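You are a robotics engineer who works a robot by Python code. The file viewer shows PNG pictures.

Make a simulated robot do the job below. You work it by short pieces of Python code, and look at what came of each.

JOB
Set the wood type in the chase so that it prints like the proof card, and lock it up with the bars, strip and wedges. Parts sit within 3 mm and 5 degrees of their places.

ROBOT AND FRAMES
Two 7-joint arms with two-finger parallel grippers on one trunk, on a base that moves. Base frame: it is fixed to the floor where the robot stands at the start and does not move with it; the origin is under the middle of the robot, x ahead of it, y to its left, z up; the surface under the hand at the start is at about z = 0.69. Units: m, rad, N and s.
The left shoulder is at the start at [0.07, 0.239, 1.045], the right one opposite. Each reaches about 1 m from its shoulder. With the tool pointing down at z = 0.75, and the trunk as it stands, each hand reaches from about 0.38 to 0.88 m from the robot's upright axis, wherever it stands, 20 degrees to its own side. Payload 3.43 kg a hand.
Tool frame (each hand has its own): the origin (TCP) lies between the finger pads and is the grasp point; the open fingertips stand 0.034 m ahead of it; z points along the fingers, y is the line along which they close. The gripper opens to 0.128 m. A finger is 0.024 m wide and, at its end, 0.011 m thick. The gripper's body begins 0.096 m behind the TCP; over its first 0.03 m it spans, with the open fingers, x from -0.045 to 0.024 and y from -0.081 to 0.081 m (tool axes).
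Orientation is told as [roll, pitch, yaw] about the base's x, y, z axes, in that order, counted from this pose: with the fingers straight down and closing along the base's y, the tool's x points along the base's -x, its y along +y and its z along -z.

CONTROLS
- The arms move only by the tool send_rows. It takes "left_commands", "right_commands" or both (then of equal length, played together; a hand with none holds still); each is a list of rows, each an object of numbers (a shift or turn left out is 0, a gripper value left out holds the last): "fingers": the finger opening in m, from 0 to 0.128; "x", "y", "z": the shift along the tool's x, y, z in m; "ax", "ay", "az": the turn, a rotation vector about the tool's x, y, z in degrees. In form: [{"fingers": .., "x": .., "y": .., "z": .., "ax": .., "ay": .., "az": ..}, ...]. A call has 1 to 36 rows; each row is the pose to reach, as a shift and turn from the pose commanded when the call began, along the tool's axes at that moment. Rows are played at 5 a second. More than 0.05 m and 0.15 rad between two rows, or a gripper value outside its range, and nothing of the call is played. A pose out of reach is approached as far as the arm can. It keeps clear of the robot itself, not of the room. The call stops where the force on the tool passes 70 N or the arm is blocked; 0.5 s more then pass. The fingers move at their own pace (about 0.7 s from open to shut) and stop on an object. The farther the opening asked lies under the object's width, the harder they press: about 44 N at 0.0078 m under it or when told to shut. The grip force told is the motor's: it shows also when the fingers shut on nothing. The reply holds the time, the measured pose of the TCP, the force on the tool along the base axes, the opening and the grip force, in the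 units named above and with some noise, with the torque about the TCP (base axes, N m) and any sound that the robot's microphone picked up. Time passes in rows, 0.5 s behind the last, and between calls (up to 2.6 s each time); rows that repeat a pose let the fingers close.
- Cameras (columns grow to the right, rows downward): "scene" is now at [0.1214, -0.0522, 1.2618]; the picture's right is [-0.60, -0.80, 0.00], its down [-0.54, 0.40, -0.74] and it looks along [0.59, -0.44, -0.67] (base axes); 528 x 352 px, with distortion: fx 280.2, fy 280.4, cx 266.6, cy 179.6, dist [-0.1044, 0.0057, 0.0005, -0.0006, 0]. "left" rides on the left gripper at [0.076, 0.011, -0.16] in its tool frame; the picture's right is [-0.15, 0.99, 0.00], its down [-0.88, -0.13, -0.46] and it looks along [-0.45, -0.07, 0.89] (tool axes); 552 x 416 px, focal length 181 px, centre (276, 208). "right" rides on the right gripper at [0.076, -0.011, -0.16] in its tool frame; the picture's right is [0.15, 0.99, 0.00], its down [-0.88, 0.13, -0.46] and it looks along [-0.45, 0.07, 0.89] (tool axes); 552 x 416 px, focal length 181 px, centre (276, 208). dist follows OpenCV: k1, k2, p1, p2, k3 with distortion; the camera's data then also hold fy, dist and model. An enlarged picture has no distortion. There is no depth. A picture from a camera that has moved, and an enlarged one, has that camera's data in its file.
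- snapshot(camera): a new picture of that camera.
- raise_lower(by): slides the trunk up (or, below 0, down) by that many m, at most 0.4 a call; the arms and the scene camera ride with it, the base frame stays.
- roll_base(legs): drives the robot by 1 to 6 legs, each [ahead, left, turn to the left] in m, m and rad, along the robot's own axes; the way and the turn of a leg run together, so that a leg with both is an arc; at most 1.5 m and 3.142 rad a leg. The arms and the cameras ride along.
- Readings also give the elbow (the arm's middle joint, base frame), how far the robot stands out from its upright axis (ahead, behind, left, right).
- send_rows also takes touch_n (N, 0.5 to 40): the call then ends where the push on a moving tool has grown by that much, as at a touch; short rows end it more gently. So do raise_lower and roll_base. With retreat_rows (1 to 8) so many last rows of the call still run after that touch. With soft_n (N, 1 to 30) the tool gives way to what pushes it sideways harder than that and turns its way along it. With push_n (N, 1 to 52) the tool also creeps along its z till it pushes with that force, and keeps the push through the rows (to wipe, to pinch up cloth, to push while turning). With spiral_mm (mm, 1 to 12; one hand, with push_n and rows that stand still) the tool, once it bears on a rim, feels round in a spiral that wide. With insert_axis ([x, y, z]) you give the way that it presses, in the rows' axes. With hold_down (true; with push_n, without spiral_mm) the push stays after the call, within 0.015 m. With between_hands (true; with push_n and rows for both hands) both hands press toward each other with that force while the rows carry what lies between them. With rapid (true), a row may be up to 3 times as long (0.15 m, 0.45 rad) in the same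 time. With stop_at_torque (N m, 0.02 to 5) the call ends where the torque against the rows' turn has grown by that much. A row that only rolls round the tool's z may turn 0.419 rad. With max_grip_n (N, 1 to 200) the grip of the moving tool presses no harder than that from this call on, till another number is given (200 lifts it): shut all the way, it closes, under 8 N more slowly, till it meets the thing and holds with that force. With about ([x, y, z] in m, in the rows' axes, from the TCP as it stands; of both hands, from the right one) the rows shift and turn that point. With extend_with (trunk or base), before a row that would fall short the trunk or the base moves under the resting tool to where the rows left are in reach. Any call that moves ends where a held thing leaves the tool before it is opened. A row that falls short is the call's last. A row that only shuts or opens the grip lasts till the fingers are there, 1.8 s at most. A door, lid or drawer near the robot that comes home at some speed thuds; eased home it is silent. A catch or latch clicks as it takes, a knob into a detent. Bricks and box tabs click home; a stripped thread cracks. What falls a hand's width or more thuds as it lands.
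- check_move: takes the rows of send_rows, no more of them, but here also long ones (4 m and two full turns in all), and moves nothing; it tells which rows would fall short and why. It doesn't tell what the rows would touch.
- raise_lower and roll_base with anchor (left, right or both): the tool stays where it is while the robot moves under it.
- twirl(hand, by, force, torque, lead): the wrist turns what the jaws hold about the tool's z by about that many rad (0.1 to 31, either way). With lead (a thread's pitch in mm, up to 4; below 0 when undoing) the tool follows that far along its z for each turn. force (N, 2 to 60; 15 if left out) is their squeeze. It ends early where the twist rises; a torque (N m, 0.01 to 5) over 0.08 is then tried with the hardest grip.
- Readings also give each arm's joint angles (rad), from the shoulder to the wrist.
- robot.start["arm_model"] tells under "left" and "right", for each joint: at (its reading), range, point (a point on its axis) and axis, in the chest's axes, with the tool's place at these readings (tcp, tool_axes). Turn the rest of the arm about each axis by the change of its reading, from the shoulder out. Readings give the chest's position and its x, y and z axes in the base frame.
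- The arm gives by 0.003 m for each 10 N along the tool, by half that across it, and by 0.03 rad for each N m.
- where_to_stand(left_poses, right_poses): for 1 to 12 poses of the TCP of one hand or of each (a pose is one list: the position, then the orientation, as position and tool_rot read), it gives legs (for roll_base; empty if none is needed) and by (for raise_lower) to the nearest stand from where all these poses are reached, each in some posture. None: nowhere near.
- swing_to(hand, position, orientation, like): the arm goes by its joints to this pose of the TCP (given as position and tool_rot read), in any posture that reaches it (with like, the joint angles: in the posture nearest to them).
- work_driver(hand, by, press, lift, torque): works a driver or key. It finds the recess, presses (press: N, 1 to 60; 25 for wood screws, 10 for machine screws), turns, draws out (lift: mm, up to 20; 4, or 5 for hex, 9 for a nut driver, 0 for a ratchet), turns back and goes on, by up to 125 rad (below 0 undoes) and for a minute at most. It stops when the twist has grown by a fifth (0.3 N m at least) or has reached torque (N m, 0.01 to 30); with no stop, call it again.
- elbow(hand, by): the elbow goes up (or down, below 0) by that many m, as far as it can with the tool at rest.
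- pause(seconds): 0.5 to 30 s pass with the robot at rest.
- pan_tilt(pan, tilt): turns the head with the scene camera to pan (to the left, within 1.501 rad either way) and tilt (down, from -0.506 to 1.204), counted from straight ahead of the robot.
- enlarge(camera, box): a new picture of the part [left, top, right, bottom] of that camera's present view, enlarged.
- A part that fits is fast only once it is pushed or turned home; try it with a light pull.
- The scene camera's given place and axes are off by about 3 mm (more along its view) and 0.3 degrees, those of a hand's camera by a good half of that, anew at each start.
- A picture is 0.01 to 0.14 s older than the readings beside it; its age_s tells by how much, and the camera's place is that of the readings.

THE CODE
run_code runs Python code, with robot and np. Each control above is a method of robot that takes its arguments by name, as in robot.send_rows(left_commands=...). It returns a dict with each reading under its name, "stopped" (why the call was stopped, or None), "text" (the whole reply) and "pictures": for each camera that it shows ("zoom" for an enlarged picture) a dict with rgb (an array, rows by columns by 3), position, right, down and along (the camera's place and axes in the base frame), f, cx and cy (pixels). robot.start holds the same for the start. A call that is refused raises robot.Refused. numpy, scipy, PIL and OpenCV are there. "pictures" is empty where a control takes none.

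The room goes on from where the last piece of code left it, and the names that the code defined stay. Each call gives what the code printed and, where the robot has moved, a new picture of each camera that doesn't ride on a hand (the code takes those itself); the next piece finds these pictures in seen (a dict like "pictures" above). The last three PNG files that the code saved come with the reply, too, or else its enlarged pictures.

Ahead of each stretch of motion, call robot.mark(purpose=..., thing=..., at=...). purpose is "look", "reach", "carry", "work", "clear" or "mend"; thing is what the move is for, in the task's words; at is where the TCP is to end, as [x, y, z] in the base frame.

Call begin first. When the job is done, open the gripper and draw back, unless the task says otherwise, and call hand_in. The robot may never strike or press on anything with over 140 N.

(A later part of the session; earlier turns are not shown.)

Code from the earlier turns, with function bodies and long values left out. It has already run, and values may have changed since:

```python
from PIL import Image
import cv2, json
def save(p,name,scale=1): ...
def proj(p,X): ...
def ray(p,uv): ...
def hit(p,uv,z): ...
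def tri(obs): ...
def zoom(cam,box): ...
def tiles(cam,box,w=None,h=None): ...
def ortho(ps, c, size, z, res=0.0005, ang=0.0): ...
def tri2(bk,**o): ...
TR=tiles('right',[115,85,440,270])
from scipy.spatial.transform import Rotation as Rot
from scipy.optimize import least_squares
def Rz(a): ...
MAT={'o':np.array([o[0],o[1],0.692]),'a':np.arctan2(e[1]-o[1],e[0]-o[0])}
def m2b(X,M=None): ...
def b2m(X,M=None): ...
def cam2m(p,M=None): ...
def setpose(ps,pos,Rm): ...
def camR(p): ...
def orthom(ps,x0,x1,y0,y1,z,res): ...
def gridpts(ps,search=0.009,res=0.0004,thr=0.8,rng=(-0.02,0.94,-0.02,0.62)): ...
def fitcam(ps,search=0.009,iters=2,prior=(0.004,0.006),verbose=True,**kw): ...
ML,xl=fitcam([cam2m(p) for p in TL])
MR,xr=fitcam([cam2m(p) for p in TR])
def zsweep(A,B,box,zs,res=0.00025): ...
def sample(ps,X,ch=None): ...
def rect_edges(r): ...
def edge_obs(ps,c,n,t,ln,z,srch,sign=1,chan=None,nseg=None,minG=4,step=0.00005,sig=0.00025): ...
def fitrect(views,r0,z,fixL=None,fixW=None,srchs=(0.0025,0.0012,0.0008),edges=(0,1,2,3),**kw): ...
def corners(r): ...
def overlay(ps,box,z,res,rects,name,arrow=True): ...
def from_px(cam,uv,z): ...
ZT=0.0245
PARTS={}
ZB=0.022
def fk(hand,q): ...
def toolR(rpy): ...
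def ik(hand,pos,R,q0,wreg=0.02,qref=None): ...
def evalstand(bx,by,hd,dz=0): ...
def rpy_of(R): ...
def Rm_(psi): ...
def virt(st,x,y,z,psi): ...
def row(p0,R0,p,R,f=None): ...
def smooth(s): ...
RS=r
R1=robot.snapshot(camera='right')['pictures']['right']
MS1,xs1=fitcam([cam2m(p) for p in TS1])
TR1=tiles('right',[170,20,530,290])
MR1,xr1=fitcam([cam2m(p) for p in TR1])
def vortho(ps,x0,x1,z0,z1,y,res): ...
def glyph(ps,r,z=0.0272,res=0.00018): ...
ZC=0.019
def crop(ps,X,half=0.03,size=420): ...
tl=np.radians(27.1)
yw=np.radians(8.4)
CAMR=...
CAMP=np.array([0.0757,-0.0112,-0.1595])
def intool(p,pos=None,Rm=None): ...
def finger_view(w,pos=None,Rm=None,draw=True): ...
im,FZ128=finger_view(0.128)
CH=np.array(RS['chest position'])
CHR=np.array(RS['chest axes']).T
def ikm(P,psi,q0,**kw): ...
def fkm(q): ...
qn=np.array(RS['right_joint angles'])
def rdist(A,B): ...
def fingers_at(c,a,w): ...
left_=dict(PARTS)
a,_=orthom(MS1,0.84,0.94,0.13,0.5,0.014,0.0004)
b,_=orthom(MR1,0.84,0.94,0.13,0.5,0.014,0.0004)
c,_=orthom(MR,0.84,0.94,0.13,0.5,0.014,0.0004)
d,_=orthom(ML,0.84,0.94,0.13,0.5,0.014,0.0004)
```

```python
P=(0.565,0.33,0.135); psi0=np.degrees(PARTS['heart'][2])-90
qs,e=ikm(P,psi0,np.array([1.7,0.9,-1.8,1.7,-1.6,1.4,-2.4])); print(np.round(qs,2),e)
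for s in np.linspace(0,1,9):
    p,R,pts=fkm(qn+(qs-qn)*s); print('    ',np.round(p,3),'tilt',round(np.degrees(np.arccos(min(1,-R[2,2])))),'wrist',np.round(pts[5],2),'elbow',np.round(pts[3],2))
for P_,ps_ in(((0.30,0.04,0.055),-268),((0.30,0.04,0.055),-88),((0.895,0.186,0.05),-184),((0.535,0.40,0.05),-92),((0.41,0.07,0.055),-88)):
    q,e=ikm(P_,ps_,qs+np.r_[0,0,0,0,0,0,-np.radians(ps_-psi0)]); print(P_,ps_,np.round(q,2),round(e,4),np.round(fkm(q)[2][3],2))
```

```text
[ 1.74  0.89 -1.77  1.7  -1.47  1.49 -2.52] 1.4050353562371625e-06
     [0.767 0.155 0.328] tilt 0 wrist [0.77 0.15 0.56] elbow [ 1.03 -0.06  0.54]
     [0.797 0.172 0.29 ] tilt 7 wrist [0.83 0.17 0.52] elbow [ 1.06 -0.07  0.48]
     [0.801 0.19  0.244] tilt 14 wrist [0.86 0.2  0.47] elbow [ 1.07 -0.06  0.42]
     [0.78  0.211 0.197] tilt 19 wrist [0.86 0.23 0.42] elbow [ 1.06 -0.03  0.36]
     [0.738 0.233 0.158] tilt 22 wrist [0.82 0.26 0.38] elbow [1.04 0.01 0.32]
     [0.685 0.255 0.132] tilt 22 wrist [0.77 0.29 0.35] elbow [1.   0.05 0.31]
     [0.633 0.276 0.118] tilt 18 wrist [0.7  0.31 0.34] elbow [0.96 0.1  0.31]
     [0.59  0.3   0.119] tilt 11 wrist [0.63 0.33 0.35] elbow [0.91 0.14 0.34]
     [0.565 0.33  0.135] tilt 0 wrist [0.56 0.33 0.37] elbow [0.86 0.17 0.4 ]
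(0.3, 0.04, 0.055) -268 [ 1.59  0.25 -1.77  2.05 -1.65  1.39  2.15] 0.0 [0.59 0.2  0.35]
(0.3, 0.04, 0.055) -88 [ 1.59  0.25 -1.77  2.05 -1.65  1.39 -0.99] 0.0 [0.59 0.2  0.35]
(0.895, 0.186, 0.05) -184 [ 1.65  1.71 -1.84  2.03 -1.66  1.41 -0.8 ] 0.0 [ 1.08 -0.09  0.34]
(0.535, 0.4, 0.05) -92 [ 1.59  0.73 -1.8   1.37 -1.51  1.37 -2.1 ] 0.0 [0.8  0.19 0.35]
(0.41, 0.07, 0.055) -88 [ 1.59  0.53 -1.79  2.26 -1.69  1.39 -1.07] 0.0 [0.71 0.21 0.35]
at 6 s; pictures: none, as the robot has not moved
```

```python
LOG=[]
def note_(r,tag):
    global RS
    RS=r; LOG.append((tag,{k:v for k,v in r.items() if k not in('pictures',)}))
robot.mark(purpose='reach',thing='heart block',at=m2b([*PARTS['heart'][:2],0.051]).tolist())
r=robot.swing_to(hand='right',position=m2b(P).tolist(),orientation=rpy_of(Rz(MAT['a'])@Rm_(np.radians(psi0))).tolist(),like=qs.tolist()); note_(r,'swing')
print(r['text'])
CMD=(m2b(P),Rz(MAT['a'])@Rm_(np.radians(psi0))); print(CMD[0],rpy_of(CMD[1]))
R2=robot.snapshot(camera='right')['pictures']['right']; save(R2,'a.png',2)
def tool_from_cam(p):
    Rc=camR(p); U,_,Vt=np.linalg.svd(Rc); R=U@Vt@CAMR.T; return p['position']-R@CAMP,R
pt,Rt=tool_from_cam(R2); print(pt,rpy_of(Rt))
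```

```text
t: 11.8
left_position: [0.6501, 0.0707, 1.0402]
left_tool_rot: [0.002, 0.002, 0.005]
left_wrist_force: [-0.2, -0.2, -0.1]
left_torque: [0.01, 0.0, -0.05]
left_grip_width: 0.1278
left_finger_force: 0.1
left_joint angles: [2.033, 0.887, -1.529, 1.897, -1.155, 1.847, -2.066]
left_elbow: [0.4662, 0.3391, 1.1755]
right_position: [0.7555, -0.5469, 0.8257]
right_tool_rot: [0.002, 0.002, 0.17]
right_wrist_force: [0.1, -0.4, 0.1]
right_torque: [-0.01, 0.01, -0.02]
right_grip_width: 0.128
right_finger_force: 0.0
right_joint angles: [1.744, 0.901, -1.763, 1.717, -1.473, 1.497, -2.505]
right_elbow: [0.4949, -0.7647, 1.0835]
trunk travel left (down, up): [-0.524, 0.416]
robot x, y, heading: [0.1319, -0.2148, 0.005]
stands out: [0.674, 0.299, 0.624, 0.634]
chest position: [0.1387, -0.2154, 1.042]
chest axes: [[1.0, 0.0053, -0.0039], [-0.0053, 1.0, 0.0001], [0.0039, -0.0001, 1.0]]
head pan, tilt: [-0.639, 0.733]
[ 0.75503821 -0.54767629  0.827     ] [0.         0.         0.17260744]
[ 0.75428322 -0.54593517  0.8272675 ] [0.00272175 0.00216574 0.17068906]
at 12 s; pictures: scene, a.png
```

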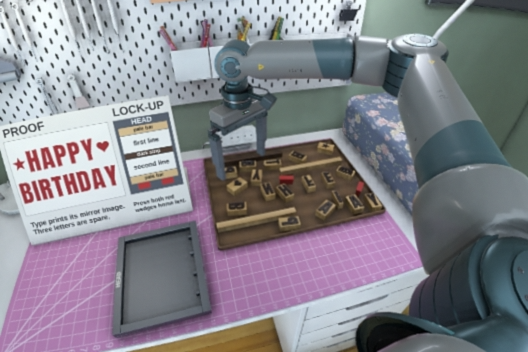

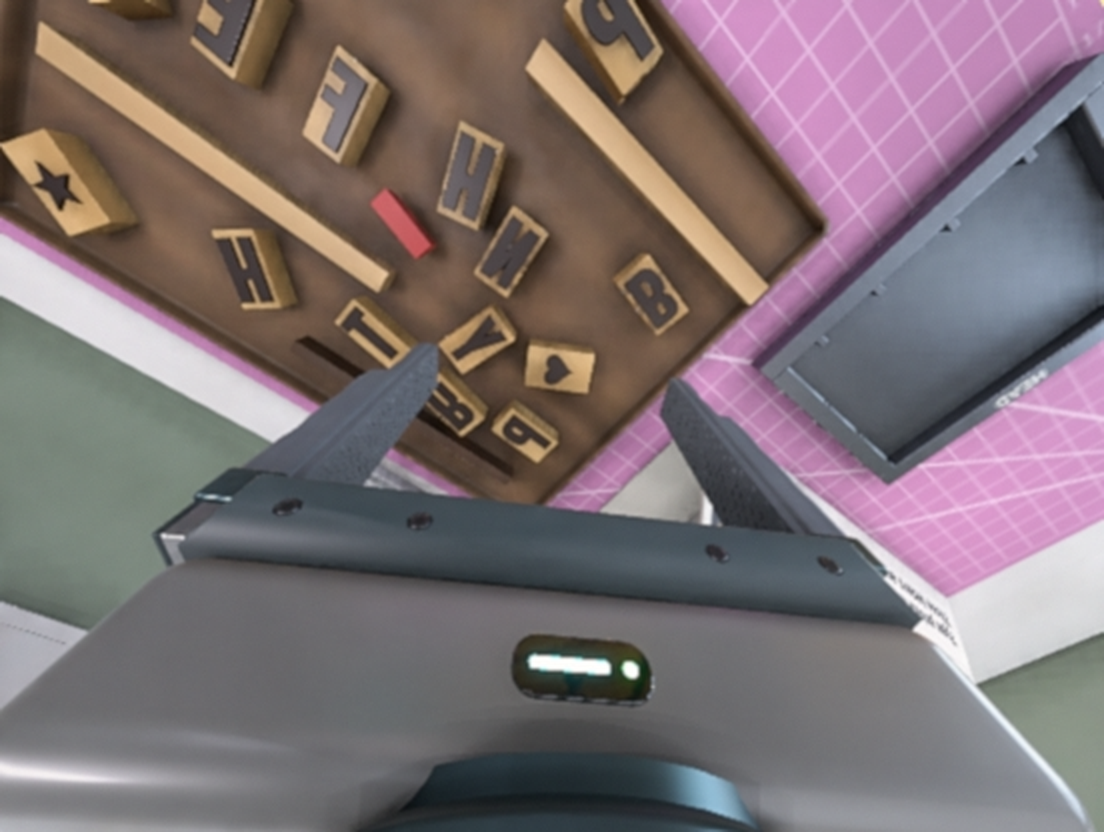

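```python
TR2=tiles('right',[0,0,552,290])
MR2,xr2=fitcam([cam2m(p) for p in TR2])
OBS=[]
for T,M,rd in((TR,MR,robot.start),(TR1,MR1,LOG[0][1] if False else None),(TR2,MR2,RS)):
    pt,Rt=tool_from_cam(T[0]); d=camR(M[0]).T@(M[0]['position']-b2m(T[0]['position']))
    print('tool from cam',np.round(pt,4),np.round(rpy_of(Rt),4))
    Rtm=Rz(-MAT['a'])@Rt
    print('   true cam in tool',np.round(Rtm.T@(M[0]['position']-b2m(pt))*1000,2),'rot',np.round(np.degrees(Rot.from_matrix(Rtm.T@camR(M[0])@CAMR.T).as_rotvec()),3))
for k in ['heart','B','H2','N','P1','Y1','F','H1','star','P2']:
    r_,info=fitrect([MR2],PARTS[k],ZT); print(k,np.round((r_[:2]-PARTS[k][:2])*1000,2),round(np.degrees(r_[2]),1),np.round(r_[3:]*1000,2),info)
for k in ['bar1','bar2']:
    r_,info=fitrect([MR2],PARTS[k],ZB); print(k,np.round((r_[:2]-PARTS[k][:2])*1000,2),round(np.degrees(r_[2]),1),np.round(r_[3:]*1000,2),info)
overlay(MR2,(0.46,0.76,0.16,0.48),ZT,0.0003,PARTS,'a.png')
a,_=orthom(MR2,0.22,0.44,0.0,0.255,ZC,0.00022); Image.fromarray(a).save('b.png')
```

```text
n 71 rms mm [0.232 0.141] dpos mm [ 4.94  2.91 -3.22] drot deg [ 0.172  0.079 -0.056]
tool from cam [ 0.3863 -0.4616  1.0155] [0.0019 0.0015 0.0009]
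   true cam in tool [  74.57  -18.33 -160.06] rot [-0.188  0.18   0.021]
tool from cam [ 0.5234 -0.6736  1.0163] [0.0022 0.0015 0.008 ]
   true cam in tool [  76.03  -18.07 -158.23] rot [-0.043 -0.008  0.143]
tool from cam [ 0.7543 -0.5459  0.8273] [0.0027 0.0022 0.1707]
   true cam in tool [  75.72  -16.94 -156.29] rot [ 0.02  -0.189  0.056]
heart [0.22 0.09] 30.9 [50.29 32.28] ([6, 6, 10, 10], 32)
B [-0.03 -0.13] 171.3 [50.15 27.86] ([5, 5, 10, 7], 28)
H2 [-0.56 -0.26] 105.1 [50.1  27.12] ([5, 5, 10, 10], 30)
N [-0.32 -0.38] 93.0 [50.31 27.26] ([5, 5, 10, 10], 30)
P1 [0.2  0.13] -2.0 [50.27 27.32] ([5, 5, 10, 10], 30)
Y1 [ 0.43 -0.09] -108.0 [50.15 28.17] ([5, 5, 10, 10], 30)
F [-0.04 -0.52] 90.1 [50.18 22.97] ([4, 4, 10, 10], 28)
H1 [0.12 0.46] 131.0 [50.11 27.18] ([5, 5, 10, 2], 22)
star [ 0.61 -0.24] -36.9 [49.98 32.26] ([5, 6, 8, 9], 28)
P2 [-1.38 -0.05] -7.2 [50.77 27.03] ([0, 4, 10, 5], 19)
bar1 [-0.81 -1.16] 0.0 [204.54  16.  ] ([3, 3, 40, 40], 86)
bar2 [-0.39 -0.84] 0.9 [204.31  15.97] ([3, 3, 40, 40], 86)
at 12 s; pictures: a.png, b.png
```

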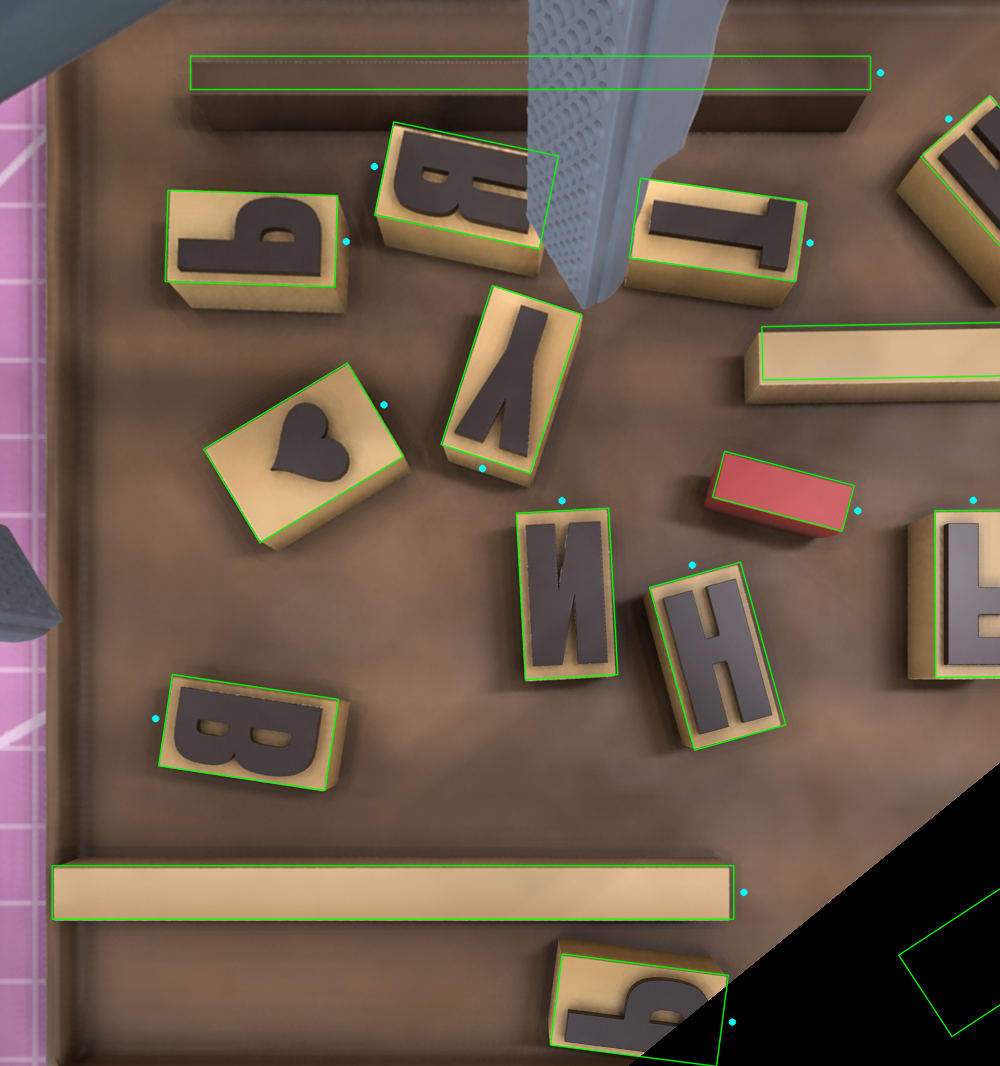

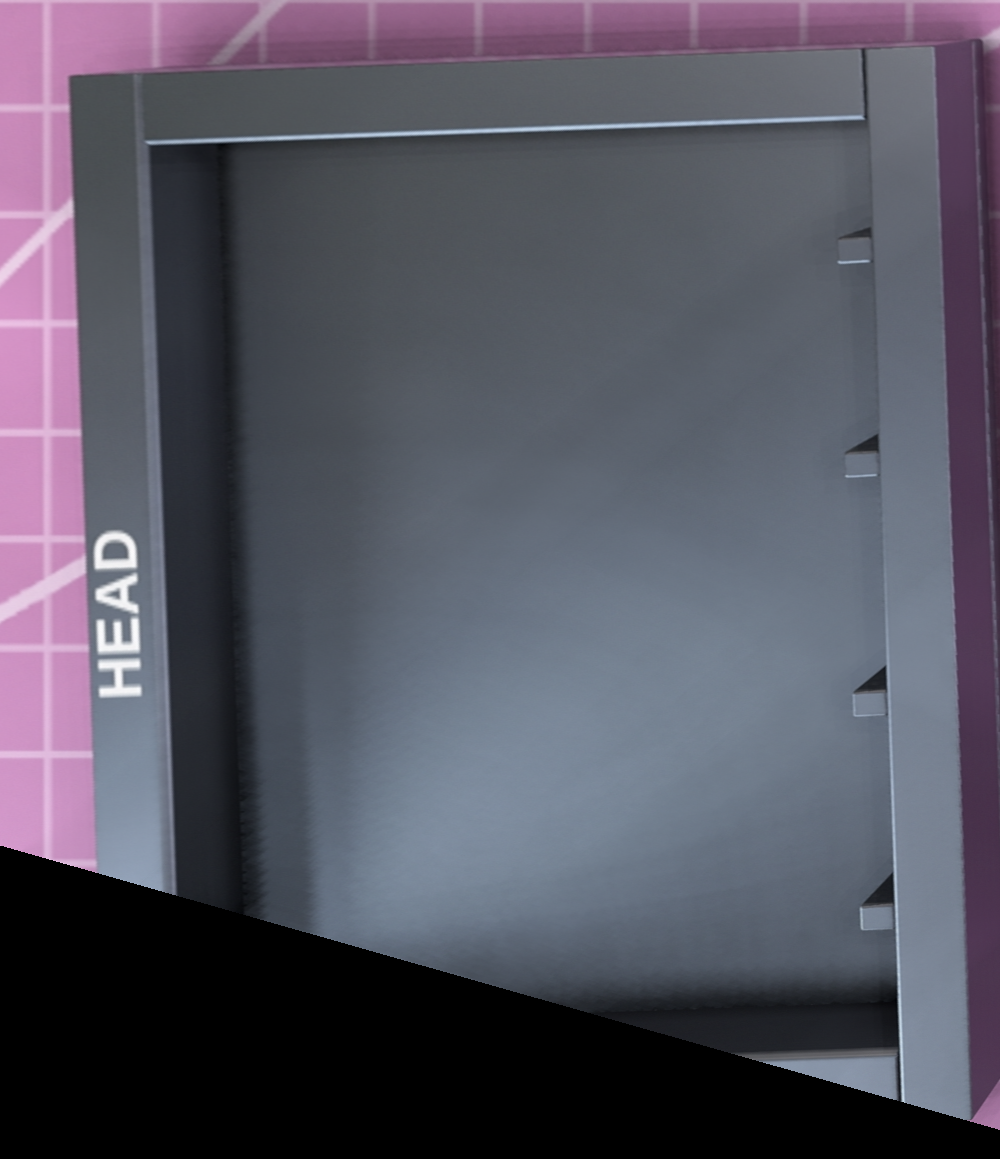

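```python
HP=CAMP+np.array([0,-0.0007,0]); HR=CAMR.copy()
def true_tool(M):
    R=camR(M[0])@HR.T; return M[0]['position']-R@HP,R
def psi_of(R,near):
    a=np.degrees(np.arctan2(R[1,0]-(-R[0,1])*(-1)*0+0,R[0,0])); 
    a=np.degrees(np.arctan2(R[1,0]+R[0,1],R[0,0]-R[1,1]))
    return near+((a-near+180)%360-180)
C={'p':np.array(P,float),'psi':float(psi0),'f':0.128}
pt,Rt=true_tool(MR2); print('true-cmd',np.round((pt-C['p'])*1000,2),psi_of(Rt,C['psi'])-C['psi'],Rt[:,2])
ERR=[(C['p'].copy(),C['psi'],pt-C['p'],psi_of(Rt,C['psi'])-C['psi'])]
def mkrows(way):
    R0_=Rm_(np.radians(C['psi'])); rows=[]
    for p,psi,f in way:
        d=R0_.T@(np.asarray(p)-C['p']); rw=dict(x=round(float(d[0]),5),y=round(float(d[1]),5),z=round(float(d[2]),5),az=round(float(-(psi-C['psi'])),3))
        if f is not None: rw['fingers']=round(float(f),5)
        rows.append(rw)
    return rows
def go(way,tag='',check=True,**kw):
    rows=mkrows(way)
    if check and len(way)>7:
        t=robot.check_move(right_commands=rows)['text']
        if 'every row is in reach' not in t: raise RuntimeError(t)
    r=robot.send_rows(right_commands=rows,**kw); note_(r,tag)
    C['p']=np.array(way[-1][0],float); C['psi']=float(way[-1][1])
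    fs=[w[2] for w in way if w[2] is not None]
    if fs: C['f']=fs[-1]
    pm=b2m(r['right_position']); F=np.array(r['right_wrist_force'])@Rz(MAT['a'])
    print(f"[{tag}] t={r['t']} stop={r['stopped']} read-cmd={np.round((pm-C['p'])*1000,1)} F={np.round(F,1)} w={r['right_grip_width']} g={r['right_finger_force']} q={np.round(r['right_joint angles'],2)} elbow={np.round(b2m(r['right_elbow']),2)}")
    extra=[k for k in r if k not in robot.start and k!='pictures']
    if extra: print('   ',{k:r[k] for k in extra})
    if r['stopped']: print(r['text'])
    return r
def line(p1,psi1,n,f=None,p0=None,psi0=None):
    p0=C['p'] if p0 is None else np.asarray(p0); psi0=C['psi'] if psi0 is None else psi0
    return [(p0+(np.asarray(p1)-p0)*smooth((i+1)/n),psi0+(psi1-psi0)*smooth((i+1)/n),f) for i in range(n)]
TIP=0.034
tgt=np.array([*PARTS['heart'][:2],0.042+TIP])-ERR[-1][2]
r=go(line(tgt,psi0-ERR[-1][3],5,0.058),'hover heart')
R3=robot.snapshot(camera='right')['pictures']['right']; save(R3,'b.png',2)
im,FZ58=finger_view(0.058,HP,HR); Image.fromarray(im).save('a.png')
```

```text
true-cmd [ 2.82  1.75 -2.71] -0.1662657206810536 [-0.00260876 -0.00024548 -0.99999657]
[hover heart] t=13.3 stop=None read-cmd=[ 0.9  0.2 -0.4] F=[ 0.3  0.3 -0.1] w=0.058 g=0.0 q=[ 1.65  0.85 -1.78  1.65 -1.53  1.41 -2.51] elbow=[0.84 0.18 0.37]
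    {"right joints allow a turn about the tool's z of": [5.411, -0.349]}
at 13 s; pictures: scene, b.png, a.png
```

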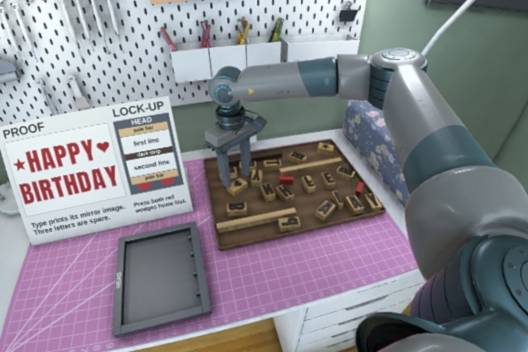

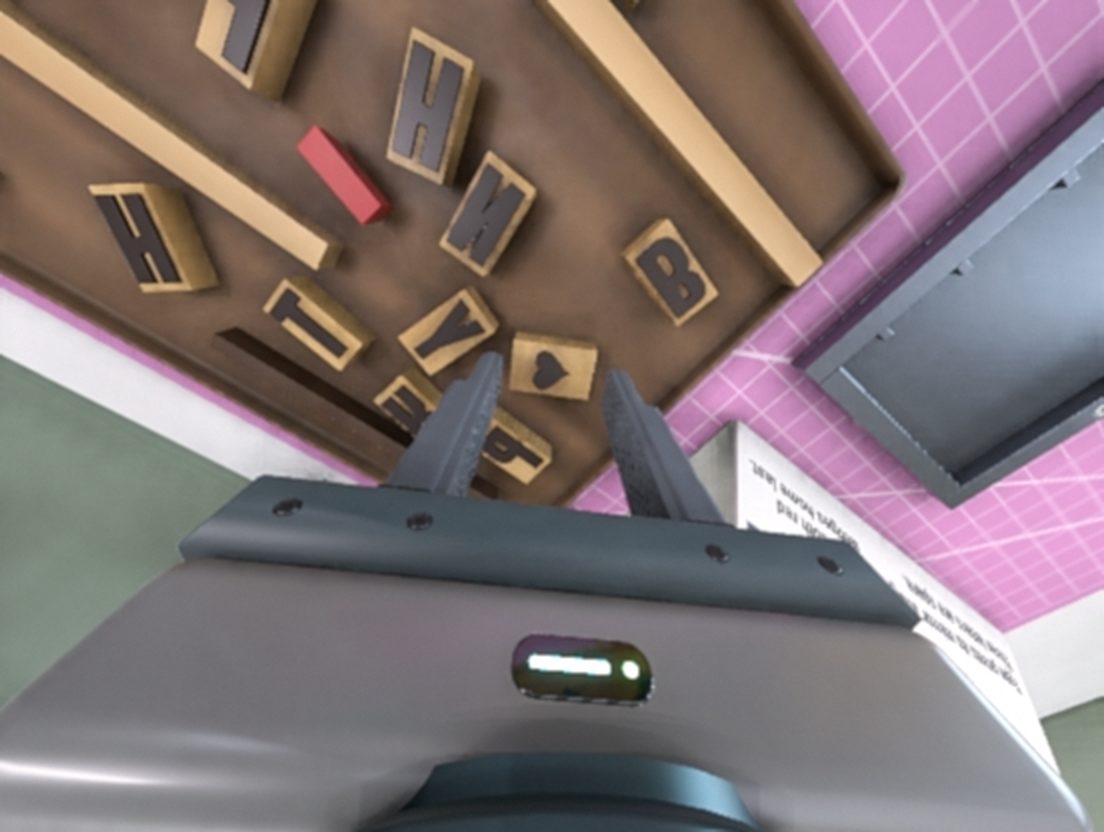

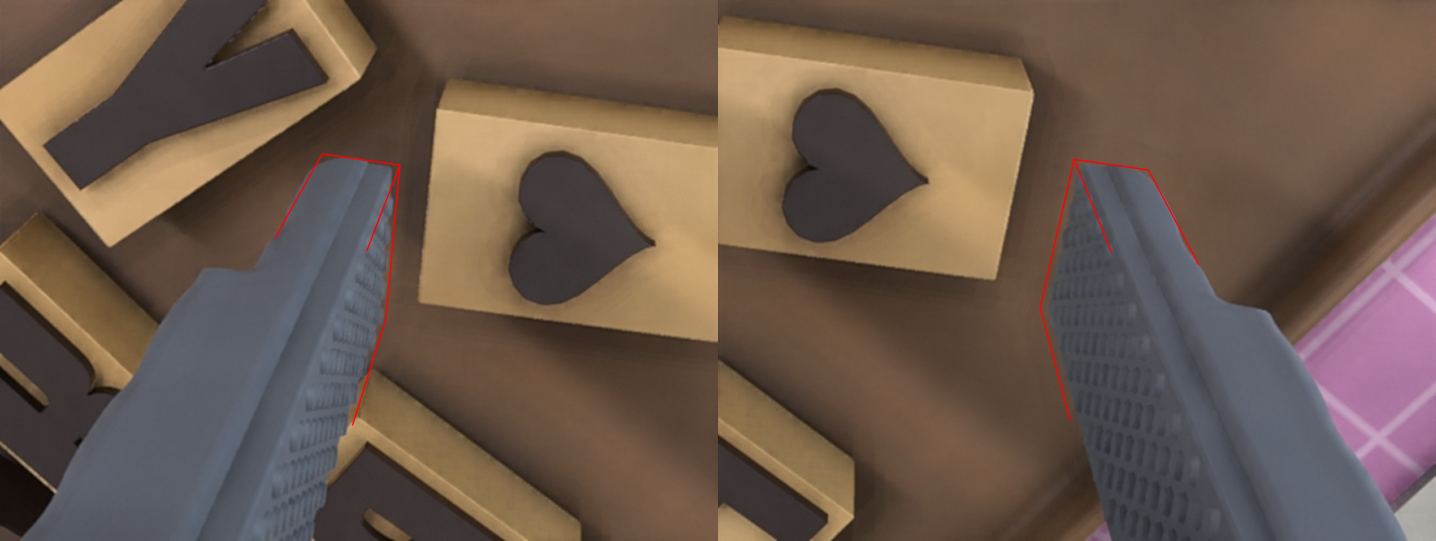

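```python
def frect(z,s,w,pos,res=0.00005):
    # rectify on the plane z=0.034 (tool)
    ys=s*(w/2)+np.arange(-0.016,0.016,res); xs=np.arange(0.018,-0.018,-res)
    X=np.stack(np.broadcast_arrays(xs[:,None],ys[None,:],0.034),-1)
    return sample([intool(z,pos,HR)],X)[0]
rows_=[]
for FZ,w in((FZ128,0.128),(FZ58,0.058)):
    ims=[]
    for z,s in zip(FZ,(-1,1)):
        im=frect(z,s,w,HP); im=((im-50)*2.4).clip(0,255).astype(np.uint8).copy()
        cv2.line(im,(320,0),(320,719),(255,0,0),1); cv2.line(im,(0,120),(639,120),(255,0,0),1); cv2.line(im,(0,600),(639,600),(255,0,0),1); cv2.line(im,(320+s*220,0),(320+s*220,719),(255,0,0),1)
        ims.append(im)
    rows_.append(np.hstack(ims))
Image.fromarray(np.vstack(rows_)).save('a.png')
TR3=tiles('right',[30,0,552,290])
MR3,xr3=fitcam([cam2m(p) for p in TR3])
pt,Rt=true_tool(MR3); print('true-cmd',np.round((pt-C['p'])*1000,2),psi_of(Rt,C['psi'])-C['psi'],Rt[:,2])
for k in ['heart','B','H2','N','Y1','T','H1']:
    r_,info=fitrect([MR3],PARTS[k],ZT); print(k,np.round((r_[:2]-PARTS[k][:2])*1000,2),round(np.degrees(r_[2]),1),np.round(r_[3:]*1000,2),info)
```

```text
n 36 rms mm [0.197 0.113] dpos mm [ 5.1   1.67 -1.68] drot deg [ 0.145 -0.027 -0.054]
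true-cmd [ 2.75  1.03 -2.24] -0.37478627377379325 [-0.00166326 -0.00058872 -0.99999844]
heart [ 0.21 -0.18] 30.9 [50.23 32.3 ] ([6, 6, 10, 10], 32)
B [-0.08 -0.77] 171.4 [50.12 27.08] ([5, 5, 10, 10], 30)
H2 [-0.59 -0.57] 105.0 [50.04 27.06] ([5, 5, 10, 10], 30)
N [-0.98 -0.66] 92.9 [50.13 28.52] ([5, 5, 10, 10], 30)
Y1 [ 0.5  -0.35] -108.1 [50.2 28.2] ([5, 5, 10, 10], 30)
T [ 0.77 -0.23] -8.2 [50.07 24.24] ([4, 4, 9, 10], 27)
H1 [0.34 0.26] 131.0 [50.12 27.21] ([5, 5, 10, 2], 22)
at 13 s; pictures: a.png
```

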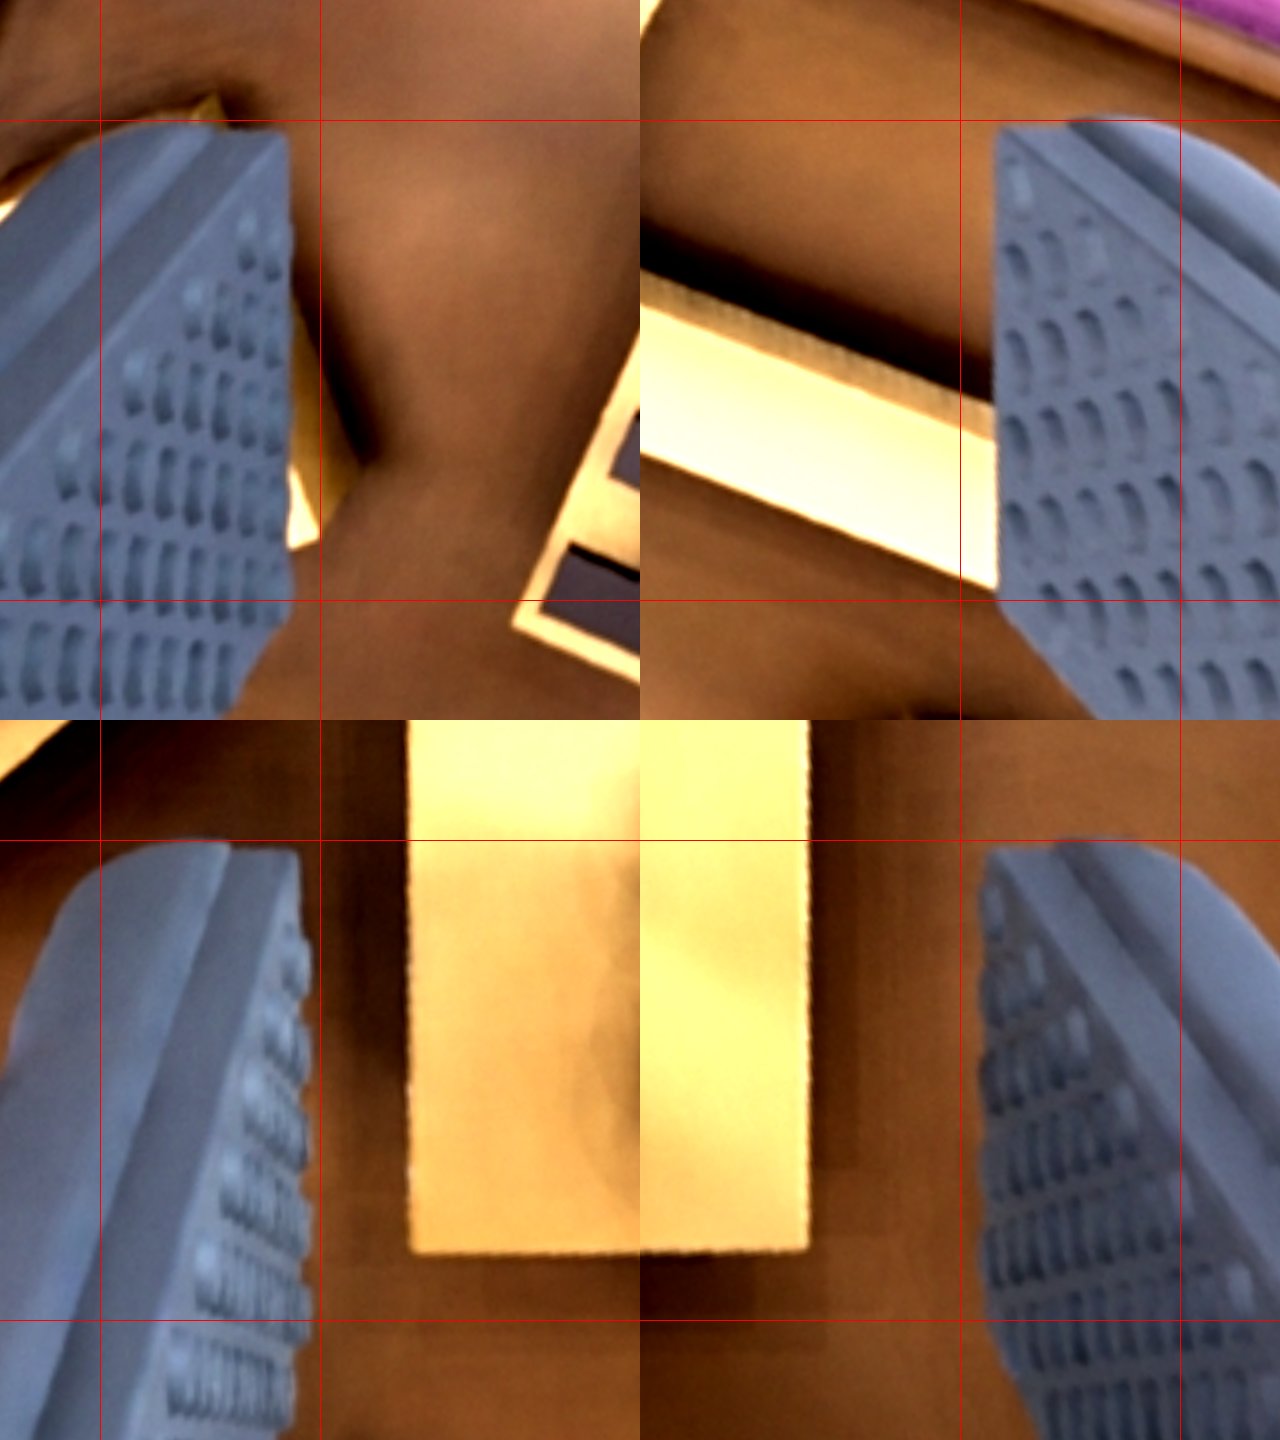

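```python
import time, itertools
HP=np.array([0.0750,-0.0118,-0.1566])
def sample(ps,X,ch=None):
    acc=np.zeros(X.shape[:-1]+(3,)); ws=np.zeros(X.shape[:-1])
    for p in ps:
        uv=proj(p,X).astype(np.float32); h,w=p['rgb'].shape[:2]
        m=np.minimum(np.minimum(uv[...,0],w-1-uv[...,0]),np.minimum(uv[...,1],h-1-uv[...,1])).clip(0,30)
        if m.max()<=0: continue
        if 'mask' in p: m=m*cv2.remap(p['mask'],uv[...,0],uv[...,1],cv2.INTER_NEAREST)
        if 'f32' not in p: p['f32']=p['rgb'].astype(np.float32)
        im=cv2.remap(p['f32'],uv[...,0]-0.5,uv[...,1]-0.5,cv2.INTER_LINEAR)
        acc+=im*m[...,None]; ws+=m
    return acc/np.maximum(ws,1e-6)[...,None], ws>0
def boxpts(x,y,z): return np.array(list(itertools.product(x,y,z)),float)
def handtiles(box=(60,0,492,280),held=None):
    T=tiles('right',box); w=RS['right_grip_width']
    B=[boxpts((-.045,.026),(-.085,.085),(-.096,-.13))]
    for s in(-1,1):
        B+=[boxpts((-.0135,.0135),(s*(w/2-.0005),s*(w/2+.0125)),(.035,-.005)),boxpts((-.0145,.0145),(s*(w/2-.0005),s*(w/2+.019)),(.003,-.1))]
    if held is not None: B.append(held)
    for p in T:
        m=np.ones(p['rgb'].shape[:2],np.uint8); pt_=intool(p,HP,HR)
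        for b in B: cv2.fillConvexPoly(m,cv2.convexHull(np.round(proj(pt_,b)).astype(np.int32)),0)
        p['mask']=m
    return T
def pred_err(p,psi):
    w=np.array([np.exp(-0.5*(np.linalg.norm((e[0]-p)[:2])/0.10)**2-0.5*((e[1]-psi)/50)**2)+1e-4*np.exp(-0.5*((e[1]-psi)/100)**2) for e in ERR])*1.1**np.arange(len(ERR)); w/=w.sum()
    return w@np.array([e[2] for e in ERR]), w@np.array([e[3] for e in ERR])
ZOF={k:ZT for k in PARTS}; ZOF.update(bar1=ZB,bar2=ZB,strip=ZB,w1=0.0255,w2=0.0255)
WID=dict(star=32.2,heart=32.2,H1=27.1,H2=27.1,A1=29.2,A2=29.2,P1=27.2,P2=27.2,Y1=28.2,Y2=28.2,B=27.2,I=13.2,R=28.2,T=24.2,D=27.2,N=27.2,F=23.1,E=23.1)
def fitblock(V,k,r0=None,z=None,**kw):
    r0=PARTS[k] if r0 is None else r0; z=ZOF[k] if z is None else z
    return fitrect(V,r0,z,**kw)
def safe_edges(r,campos):
    # edges whose side face is hidden (clean silhouettes) or seen broadly
    out=[]
    for i,(c,n,t,ln) in enumerate(rect_edges(r)):
        s=((campos[:2]-c)@n)/campos[2]*0.02
        if s<0 or s>0.004: out.append(i)
    return tuple(out)
def locate(T,names=None,use_grid=True,verbose=True,skip=(),log=True):
    e,ea=pred_err(C['p'],C['psi'])
    _,Rrep=tool_from_cam(T[0]); Rt=Rz(-MAT['a'])@Rrep; Rt=Rz(np.radians(C['psi']+ea-psi_of(Rt,C['psi'])))@Rt
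    p0=C['p']+e; R0_=Rt; x=np.zeros(6)
    def pose(x):
        R=Rot.from_rotvec(x[3:]).as_matrix()@R0_; return p0+x[:3]+R@HP,R@HR
    for it,srch in enumerate((0.004,0.0015,0.0008)):
        pos,Rc=pose(x); cur=setpose(T,pos,Rc); D=[];Z=[];Cc=[];Nn=[];Sg=[]
        def add(P,z,c,n,sg): D.append((np.r_[P,z]-pos)@Rc); Z.append(z); Cc.append(c); Nn.append(n); Sg.append(sg)
        ng=0
        if use_grid:
            g=gridpts(cur,max(srch,0.002)*1.3,rng=(max(-0.02,p0[0]-0.3),min(0.94,p0[0]+0.3),max(-0.02,p0[1]-0.3),min(0.62,p0[1]+0.3)))
            ng=len(g)
            for a in g:
                for n in np.eye(2): add(a[2:4],0.0,a[:2],n,0.0002)
        for k,r in PARTS.items():
            if k in skip or k=='strip' or (names and k not in names) or np.linalg.norm(r[:2]-p0[:2])>(0.2 if r[3]<0.1 else 0.28): continue
            ed=safe_edges(r,pos)
            for i,(c,n,t,ln) in enumerate(rect_edges(r)):
                if i in ed:
                    for P,gm in edge_obs(cur,c,n,t,ln,ZOF[k],srch,nseg=3 if ln<0.1 else 8,minG=8,chan=([1,0,0] if k[0]=='w' else None)): add(P,ZOF[k],c,n,0.0004)
        D,Z,Cc,Nn,Sg=map(np.array,(D,Z,Cc,Nn,Sg))
        def f(x):
            pos,Rc=pose(x); w=D@Rc.T; X=pos+w*((Z-pos[2])/w[:,2])[:,None]
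            return np.r_[((X[:,:2]-Cc)*Nn).sum(1)/Sg,x[:3]/0.003,x[3:5]/0.002,x[5]/0.006]
        s=least_squares(f,x,loss='soft_l1',x_scale=1e-3); s=least_squares(f,s.x,loss='cauchy',x_scale=1e-3); x=s.x
    cur=setpose(T,*pose(x)); pt,Rt=true_tool(cur); ea2=psi_of(Rt,C['psi'])-C['psi']
    if log: ERR.append((C['p'].copy(),C['psi'],pt-C['p'],ea2))
    if verbose: print(f"  locate: grid {ng} edges {len(Z)-2*ng} med {np.median(abs(s.fun[:-6]*Sg))*1000:.2f} true-cmd {np.round((pt-C['p'])*1000,2)} (pred {np.round(e*1000,1)}) dpsi {ea2:.2f} tilt {np.round(Rt[:2,2]*1000,1)} true {np.round(pt,4)}")
    return cur,pt,Rt
for k,w in WID.items():
    r0=PARTS[k].copy(); r0[3]=0.0502; r0[4]=w/1000
    Vs=[MS1,MR1,MR2,MR3] if k not in('star','D') else [MS1]
    # refit with the known size, from clean edges only
    est=[]
    for V in Vs:
        r_,info=fitrect([V],r0,ZT,fixL=0.0502,fixW=w/1000,edges=safe_edges(r0,V[0]['position']),srchs=(0.0015,0.0008))
        if min(info[0][0]+info[0][1],info[0][2]+info[0][3])>=4: est.append(r_)
    est=np.array(est); m=np.median(est,0); print(k,len(est),np.round((m-PARTS[k])[:2]*1000,2),np.round(est.std(0)[:2]*1000,2),round(np.degrees(m[2]),1)); PARTS[k]=m
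ERR=[(C['p'].copy(),C['psi'],np.array([0.0025,0.0015,0.0006]),-0.3)]
t0=time.time(); T=handtiles(); t1=time.time(); M,pt,Rt=locate(T); print(t1-t0,time.time()-t1)
```

```text
star 1 [ 0.49 -0.59] [0. 0.] -36.7
heart 4 [0.33 0.07] [0.15 0.26] 30.9
H1 4 [0.2  0.35] [0.37 0.46] 131.1
H2 4 [-0.33 -0.2 ] [0.24 0.29] 105.2
A1 2 [0.19 0.  ] [0.08 0.08] 33.3
A2 2 [0.12 0.27] [0.1  0.14] 91.4
P1 4 [0.34 0.07] [0.25 0.25] -1.9
P2 2 [0.33 0.16] [0.04 0.13] -7.3
Y1 4 [ 0.6  -0.11] [0.21 0.32] -108.1
Y2 2 [0.2  0.24] [0.18 0.12] 85.2
B 4 [ 0.09 -0.41] [0.2  0.24] 171.3
I 2 [0.26 0.13] [0.   0.14] 86.8
R 3 [0.14 0.06] [0.25 0.25] 168.3
T 4 [ 0.76 -0.09] [0.25 0.34] -8.2
D 1 [-0.21 -0.14] [0. 0.] -47.4
N 4 [-0.12 -0.28] [0.26 0.31] 93.0
F 4 [ 0.17 -0.41] [0.29 0.38] 90.0
E 3 [ 0.27 -0.31] [0.39 0.3 ] 87.5
  locate: grid 12 edges 92 med 0.08 true-cmd [3.34 0.83 0.6 ] (pred [2.5 1.5 0.6]) dpsi -0.28 tilt [-1.9 -2. ] true [0.5515 0.3432 0.0793]
29.268900632858276 38.420148849487305
at 13 s; pictures: 328_zoom.png, 329_zoom.png, 330_zoom.png
```

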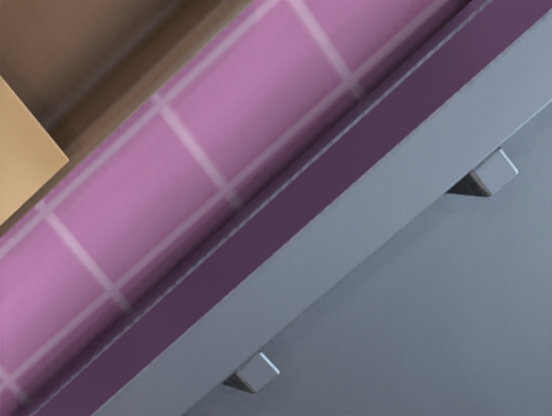

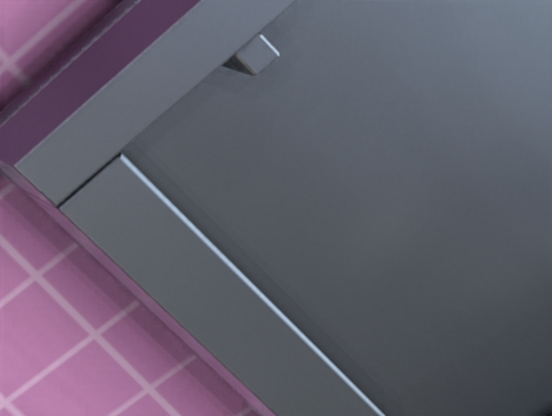

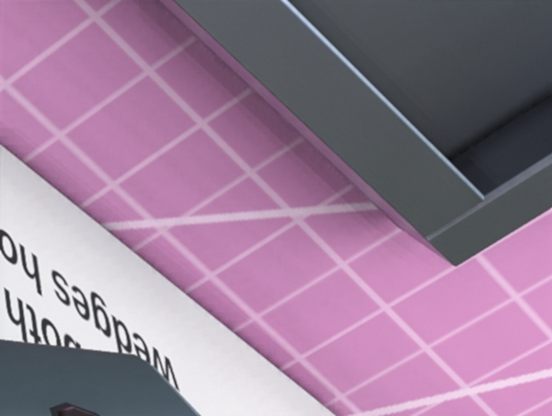

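```python
def mosaic(T,f=None):
    f=f or max(p['f'] for p in T)
    x0=min(-p['cx']/p['f'] for p in T); x1=max((p['rgb'].shape[1]-p['cx'])/p['f'] for p in T)
    y0=min(-p['cy']/p['f'] for p in T); y1=max((p['rgb'].shape[0]-p['cy'])/p['f'] for p in T)
    W,H=int((x1-x0)*f),int((y1-y0)*f); acc=np.zeros((H,W,3),np.float32); ws=np.zeros((H,W),np.float32); cx,cy=-x0*f,-y0*f
    for p in T:
        h,w=p['rgb'].shape[:2]; s=f/p['f']
        A=np.array([[s,0,(0.5-p['cx'])*s+cx-0.5],[0,s,(0.5-p['cy'])*s+cy-0.5]])
        uu,vv=np.meshgrid(np.arange(w),np.arange(h)); m=(np.minimum(np.minimum(uu,w-1-uu),np.minimum(vv,h-1-vv)).clip(0,24)/s**6).astype(np.float32)
        mm=cv2.warpAffine(m,A,(W,H)); acc+=cv2.warpAffine(p['rgb'].astype(np.float32),A,(W,H),flags=cv2.INTER_CUBIC,borderMode=cv2.BORDER_REPLICATE)*mm[...,None]; ws+=mm
    q={k:T[0][k] for k in('position','right','down','along')}; q.update(f=f,cx=cx,cy=cy,rgb=(acc/np.maximum(ws,1e-9)[...,None]).clip(0,255).astype(np.uint8),mask=(ws>0).astype(np.uint8))
    q['f32']=q['rgb'].astype(np.float32); return [q]
def handpic(wide=True,held=None,center=(192,122,360,248)):
    T=tiles('right',center)
    if wide: T+=tiles('right',(10,0,542,268),w=184,h=138)
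    Mo=mosaic(T); p=Mo[0]; w=RS['right_grip_width']
    B=[boxpts((-.045,.026),(-.085,.085),(-.096,-.13))]
    for s in(-1,1):
        B+=[boxpts((-.0135,.0135),(s*(w/2+.0003),s*(w/2+.0125)),(.035,-.005)),boxpts((-.0145,.0145),(s*(w/2+.0003),s*(w/2+.019)),(.003,-.1))]
    if held is not None: B.append(held)
    pt_=intool(p,HP,HR)
    for b in B: cv2.fillConvexPoly(p['mask'],cv2.convexHull(np.round(proj(pt_,b)).astype(np.int32)),0)
    return Mo
def inhand(Mo):
    F=np.diag([1.,-1,-1]); return setpose(Mo,F@HP,F@HR)
def grasp(k,M,pt,Rt,depth=0.008,lat=0.0,close=0.046,across=False,refit=True,dy=0.0):
    r0=PARTS[k]
    if refit:
        r_,info=fitrect(M,r0,ZOF[k],fixL=r0[3],fixW=r0[4],edges=safe_edges(r0,M[0]['position']),srchs=(0.0015,0.0008),chan=([1,0,0] if k[0]=='w' else None))
        print('  refit',k,np.round((r_-r0)[:2]*1000,2),round(np.degrees(r_[2]-r0[2]),2),info); assert np.linalg.norm((r_-r0)[:2])<0.002
    else: r_=r0
    psit=psi_of(Rt,C['psi']); want=np.degrees(r_[2])+(0 if across else 90); want=psit+((want-psit+90)%180-90)
    ux=np.array([np.cos(np.radians(want)),np.sin(np.radians(want))]); uy=np.array([-ux[1],ux[0]])
    tgt=np.r_[r_[:2]+lat*ux+dy*uy,ZOF[k]-depth+TIP]; d=tgt-pt; print('  move',np.round(d*1000,2),'turn',round(want-psit,2)); assert np.linalg.norm(d[:2])<0.006 and abs(want-psit)<3
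    p0=C['p'].copy(); ps0=C['psi']; way=[]
    for sxy,sz in((0.7,0.15),(1,0.42),(1,0.72),(1,0.92),(1,1)):
        way.append((p0+d*[sxy,sxy,sz],ps0+(want-psit)*sxy,None))
    way+=[(way[-1][0],way[-1][1],None),(way[-1][0],way[-1][1],close)]
    r=go(way,'grasp '+k); return r
r=grasp('heart',M,pt,Rt)
print(r['text'])
Mo=handpic(); Mg,ptg,Rtg=locate(Mo,skip=('heart',))
H=inhand(Mo); zt=ZT-ptg[2]; print('block top in hand z',zt)
for z in (zt-0.001,zt,zt+0.001):
    r_,info=fitrect(H,[0,0,np.pi/2,0.0502,0.0322],z); print(round(z,4),np.round(r_[:2]*1000,2),round(np.degrees(r_[2]),2),np.round(r_[3:]*1000,2),info)
overlay(H,(-0.04,0.04,-0.05,0.05),zt,0.0001,{'h':fitrect(H,[0,0,np.pi/2,0.0502,0.0322],zt)[0]},'a.png',False)
save(zoom('scene',[205,150,293,209]),'b.png',2)
```

```text
Traceback (most recent call last):
  File "code11", line 36, in fitrect
    if k in edges: ob+=[(k,p,g) for p,g in edge_obs(ps,c,n,t,ln,z,srch,**kw)]
                                           ~~~~~~~~^^^^^^^^^^^^^^^^^^^^^^^^^
  File "code11", line 19, in edge_obs
    I,ok=sample(ps,np.concatenate([P,np.full(P.shape[:2]+(1,),z)],-1))
         ~~~~~~^^^^^^^^^^^^^^^^^^^^^^^^^^^^^^^^^^^^^^^^^^^^^^^^^^^^^^^
  File "code33", line 8, in sample
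    uv=proj(p,X).astype(np.float32); h,w=p['rgb'].shape[:2]
       ~~~~^^^^^
  File "code3", line 3, in proj
    X=np.asarray(X,float); d=X-p['position']
                               ~^^^^^^^^^^^^
TypeError: string indices must be integers, not 'str'
at 13 s; pictures: none, as the robot has not moved
```

```python
_fr=fitrect
def fitrect(views,*a,**k): return _fr([views] if isinstance(views[0],dict) else views,*a,**k)
r=grasp('heart',M,pt,Rt)
print(r['text'])
```

```text
refit heart [ 0.02 -0.01] 0.09 ([6, 6, 10, 10], 32)
  move [ -0.17   0.99 -28.81] turn 0.15
[grasp heart] t=15.3 stop=None read-cmd=[-0.8 -0.8  0.9] F=[0.  0.2 0.4] w=0.0491 g=17.0 q=[ 1.6   0.84 -1.79  1.65 -1.57  1.37 -2.52] elbow=[0.84 0.18 0.35]
    {'left_mean force': [-0.16, 0.02, -0.38], 'right_mean force': [0.05, 0.02, -0.25], "right joints allow a turn about the tool's z of": [5.411, -0.349]}
t: 15.3
left_position: [0.6502, 0.0708, 1.0402]
left_tool_rot: [0.002, 0.002, 0.005]
left_wrist_force: [0.2, -0.3, -0.1]
left_mean force: [-0.16, 0.02, -0.38]
left_torque: [0.0, 0.03, -0.02]
left_grip_width: 0.1278
left_finger_force: 0.1
left_joint angles: [2.021, 0.888, -1.515, 1.901, -1.161, 1.852, -2.063]
left_elbow: [0.4678, 0.3371, 1.1748]
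right_position: [0.7732, -0.5355, 0.7428]
right_tool_rot: [-0.004, -0.002, 0.181]
right_wrist_force: [0.2, -0.1, 0.4]
right_mean force: [0.05, 0.02, -0.25]
right_torque: [0.01, 0.01, 0.01]
right_grip_width: 0.0491
right_finger_force: 17.0
right_joint angles: [1.602, 0.843, -1.789, 1.646, -1.571, 1.374, -2.515]
right_elbow: [0.5144, -0.7513, 1.0448]
right joints allow a turn about the tool's z of: [5.411, -0.349]
trunk travel left (down, up): [-0.524, 0.416]
robot x, y, heading: [0.1319, -0.2148, 0.005]
stands out: [0.691, 0.299, 0.625, 0.618]
chest position: [0.139, -0.216, 1.0435]
chest axes: [[1.0, 0.0053, -0.0041], [-0.0053, 1.0, 0.0001], [0.0041, 0.0, 1.0]]
head pan, tilt: [-0.639, 0.733]
at 15 s; pictures: scene
```

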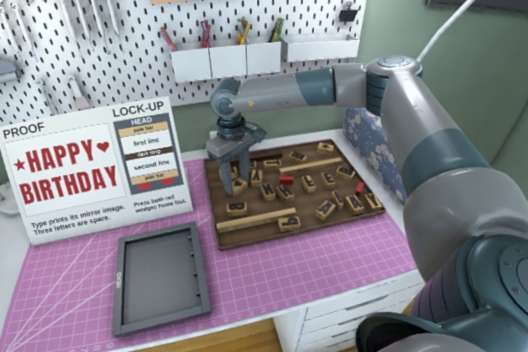

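```python
t0=time.time(); Mo=handpic(); t1=time.time(); Mg,ptg,Rtg=locate(Mo,skip=('heart',)); print(t1-t0,time.time()-t1)
H=inhand(Mo); zt=ZT-ptg[2]; print('block top in hand z',zt)
for z in (zt-0.001,zt,zt+0.001):
    r_,info=fitrect(H,[0,0,np.pi/2,0.0502,0.0322],z); print(round(z,4),np.round(r_[:2]*1000,2),round(np.degrees(r_[2]),2),np.round(r_[3:]*1000,2),info)
overlay(H,(-0.04,0.04,-0.05,0.05),zt,0.0001,{'h':fitrect(H,[0,0,np.pi/2,0.0502,0.0322],zt)[0]},'a.png',False)
save(zoom('scene',[205,150,293,209]),'b.png',2)
```

```text
locate: grid 11 edges 74 med 0.13 true-cmd [3.21 0.67 1.23] (pred [2.9 1.1 0.6]) dpsi 0.07 tilt [1.4 5.8] true [0.5512 0.3441 0.0511]
18.646018981933594 3.966794490814209
block top in hand z -0.026630537126546776
-0.0276 [-0.17  0.  ] 89.67 [50.2  32.53] ([0, 0, 10, 9], 19)
-0.0266 [ 0.24 -0.  ] 89.68 [50.2  32.36] ([0, 0, 10, 9], 19)
-0.0256 [ 0.64 -0.  ] 89.67 [50.2  32.17] ([0, 0, 10, 8], 18)
at 15 s; pictures: a.png, b.png
```

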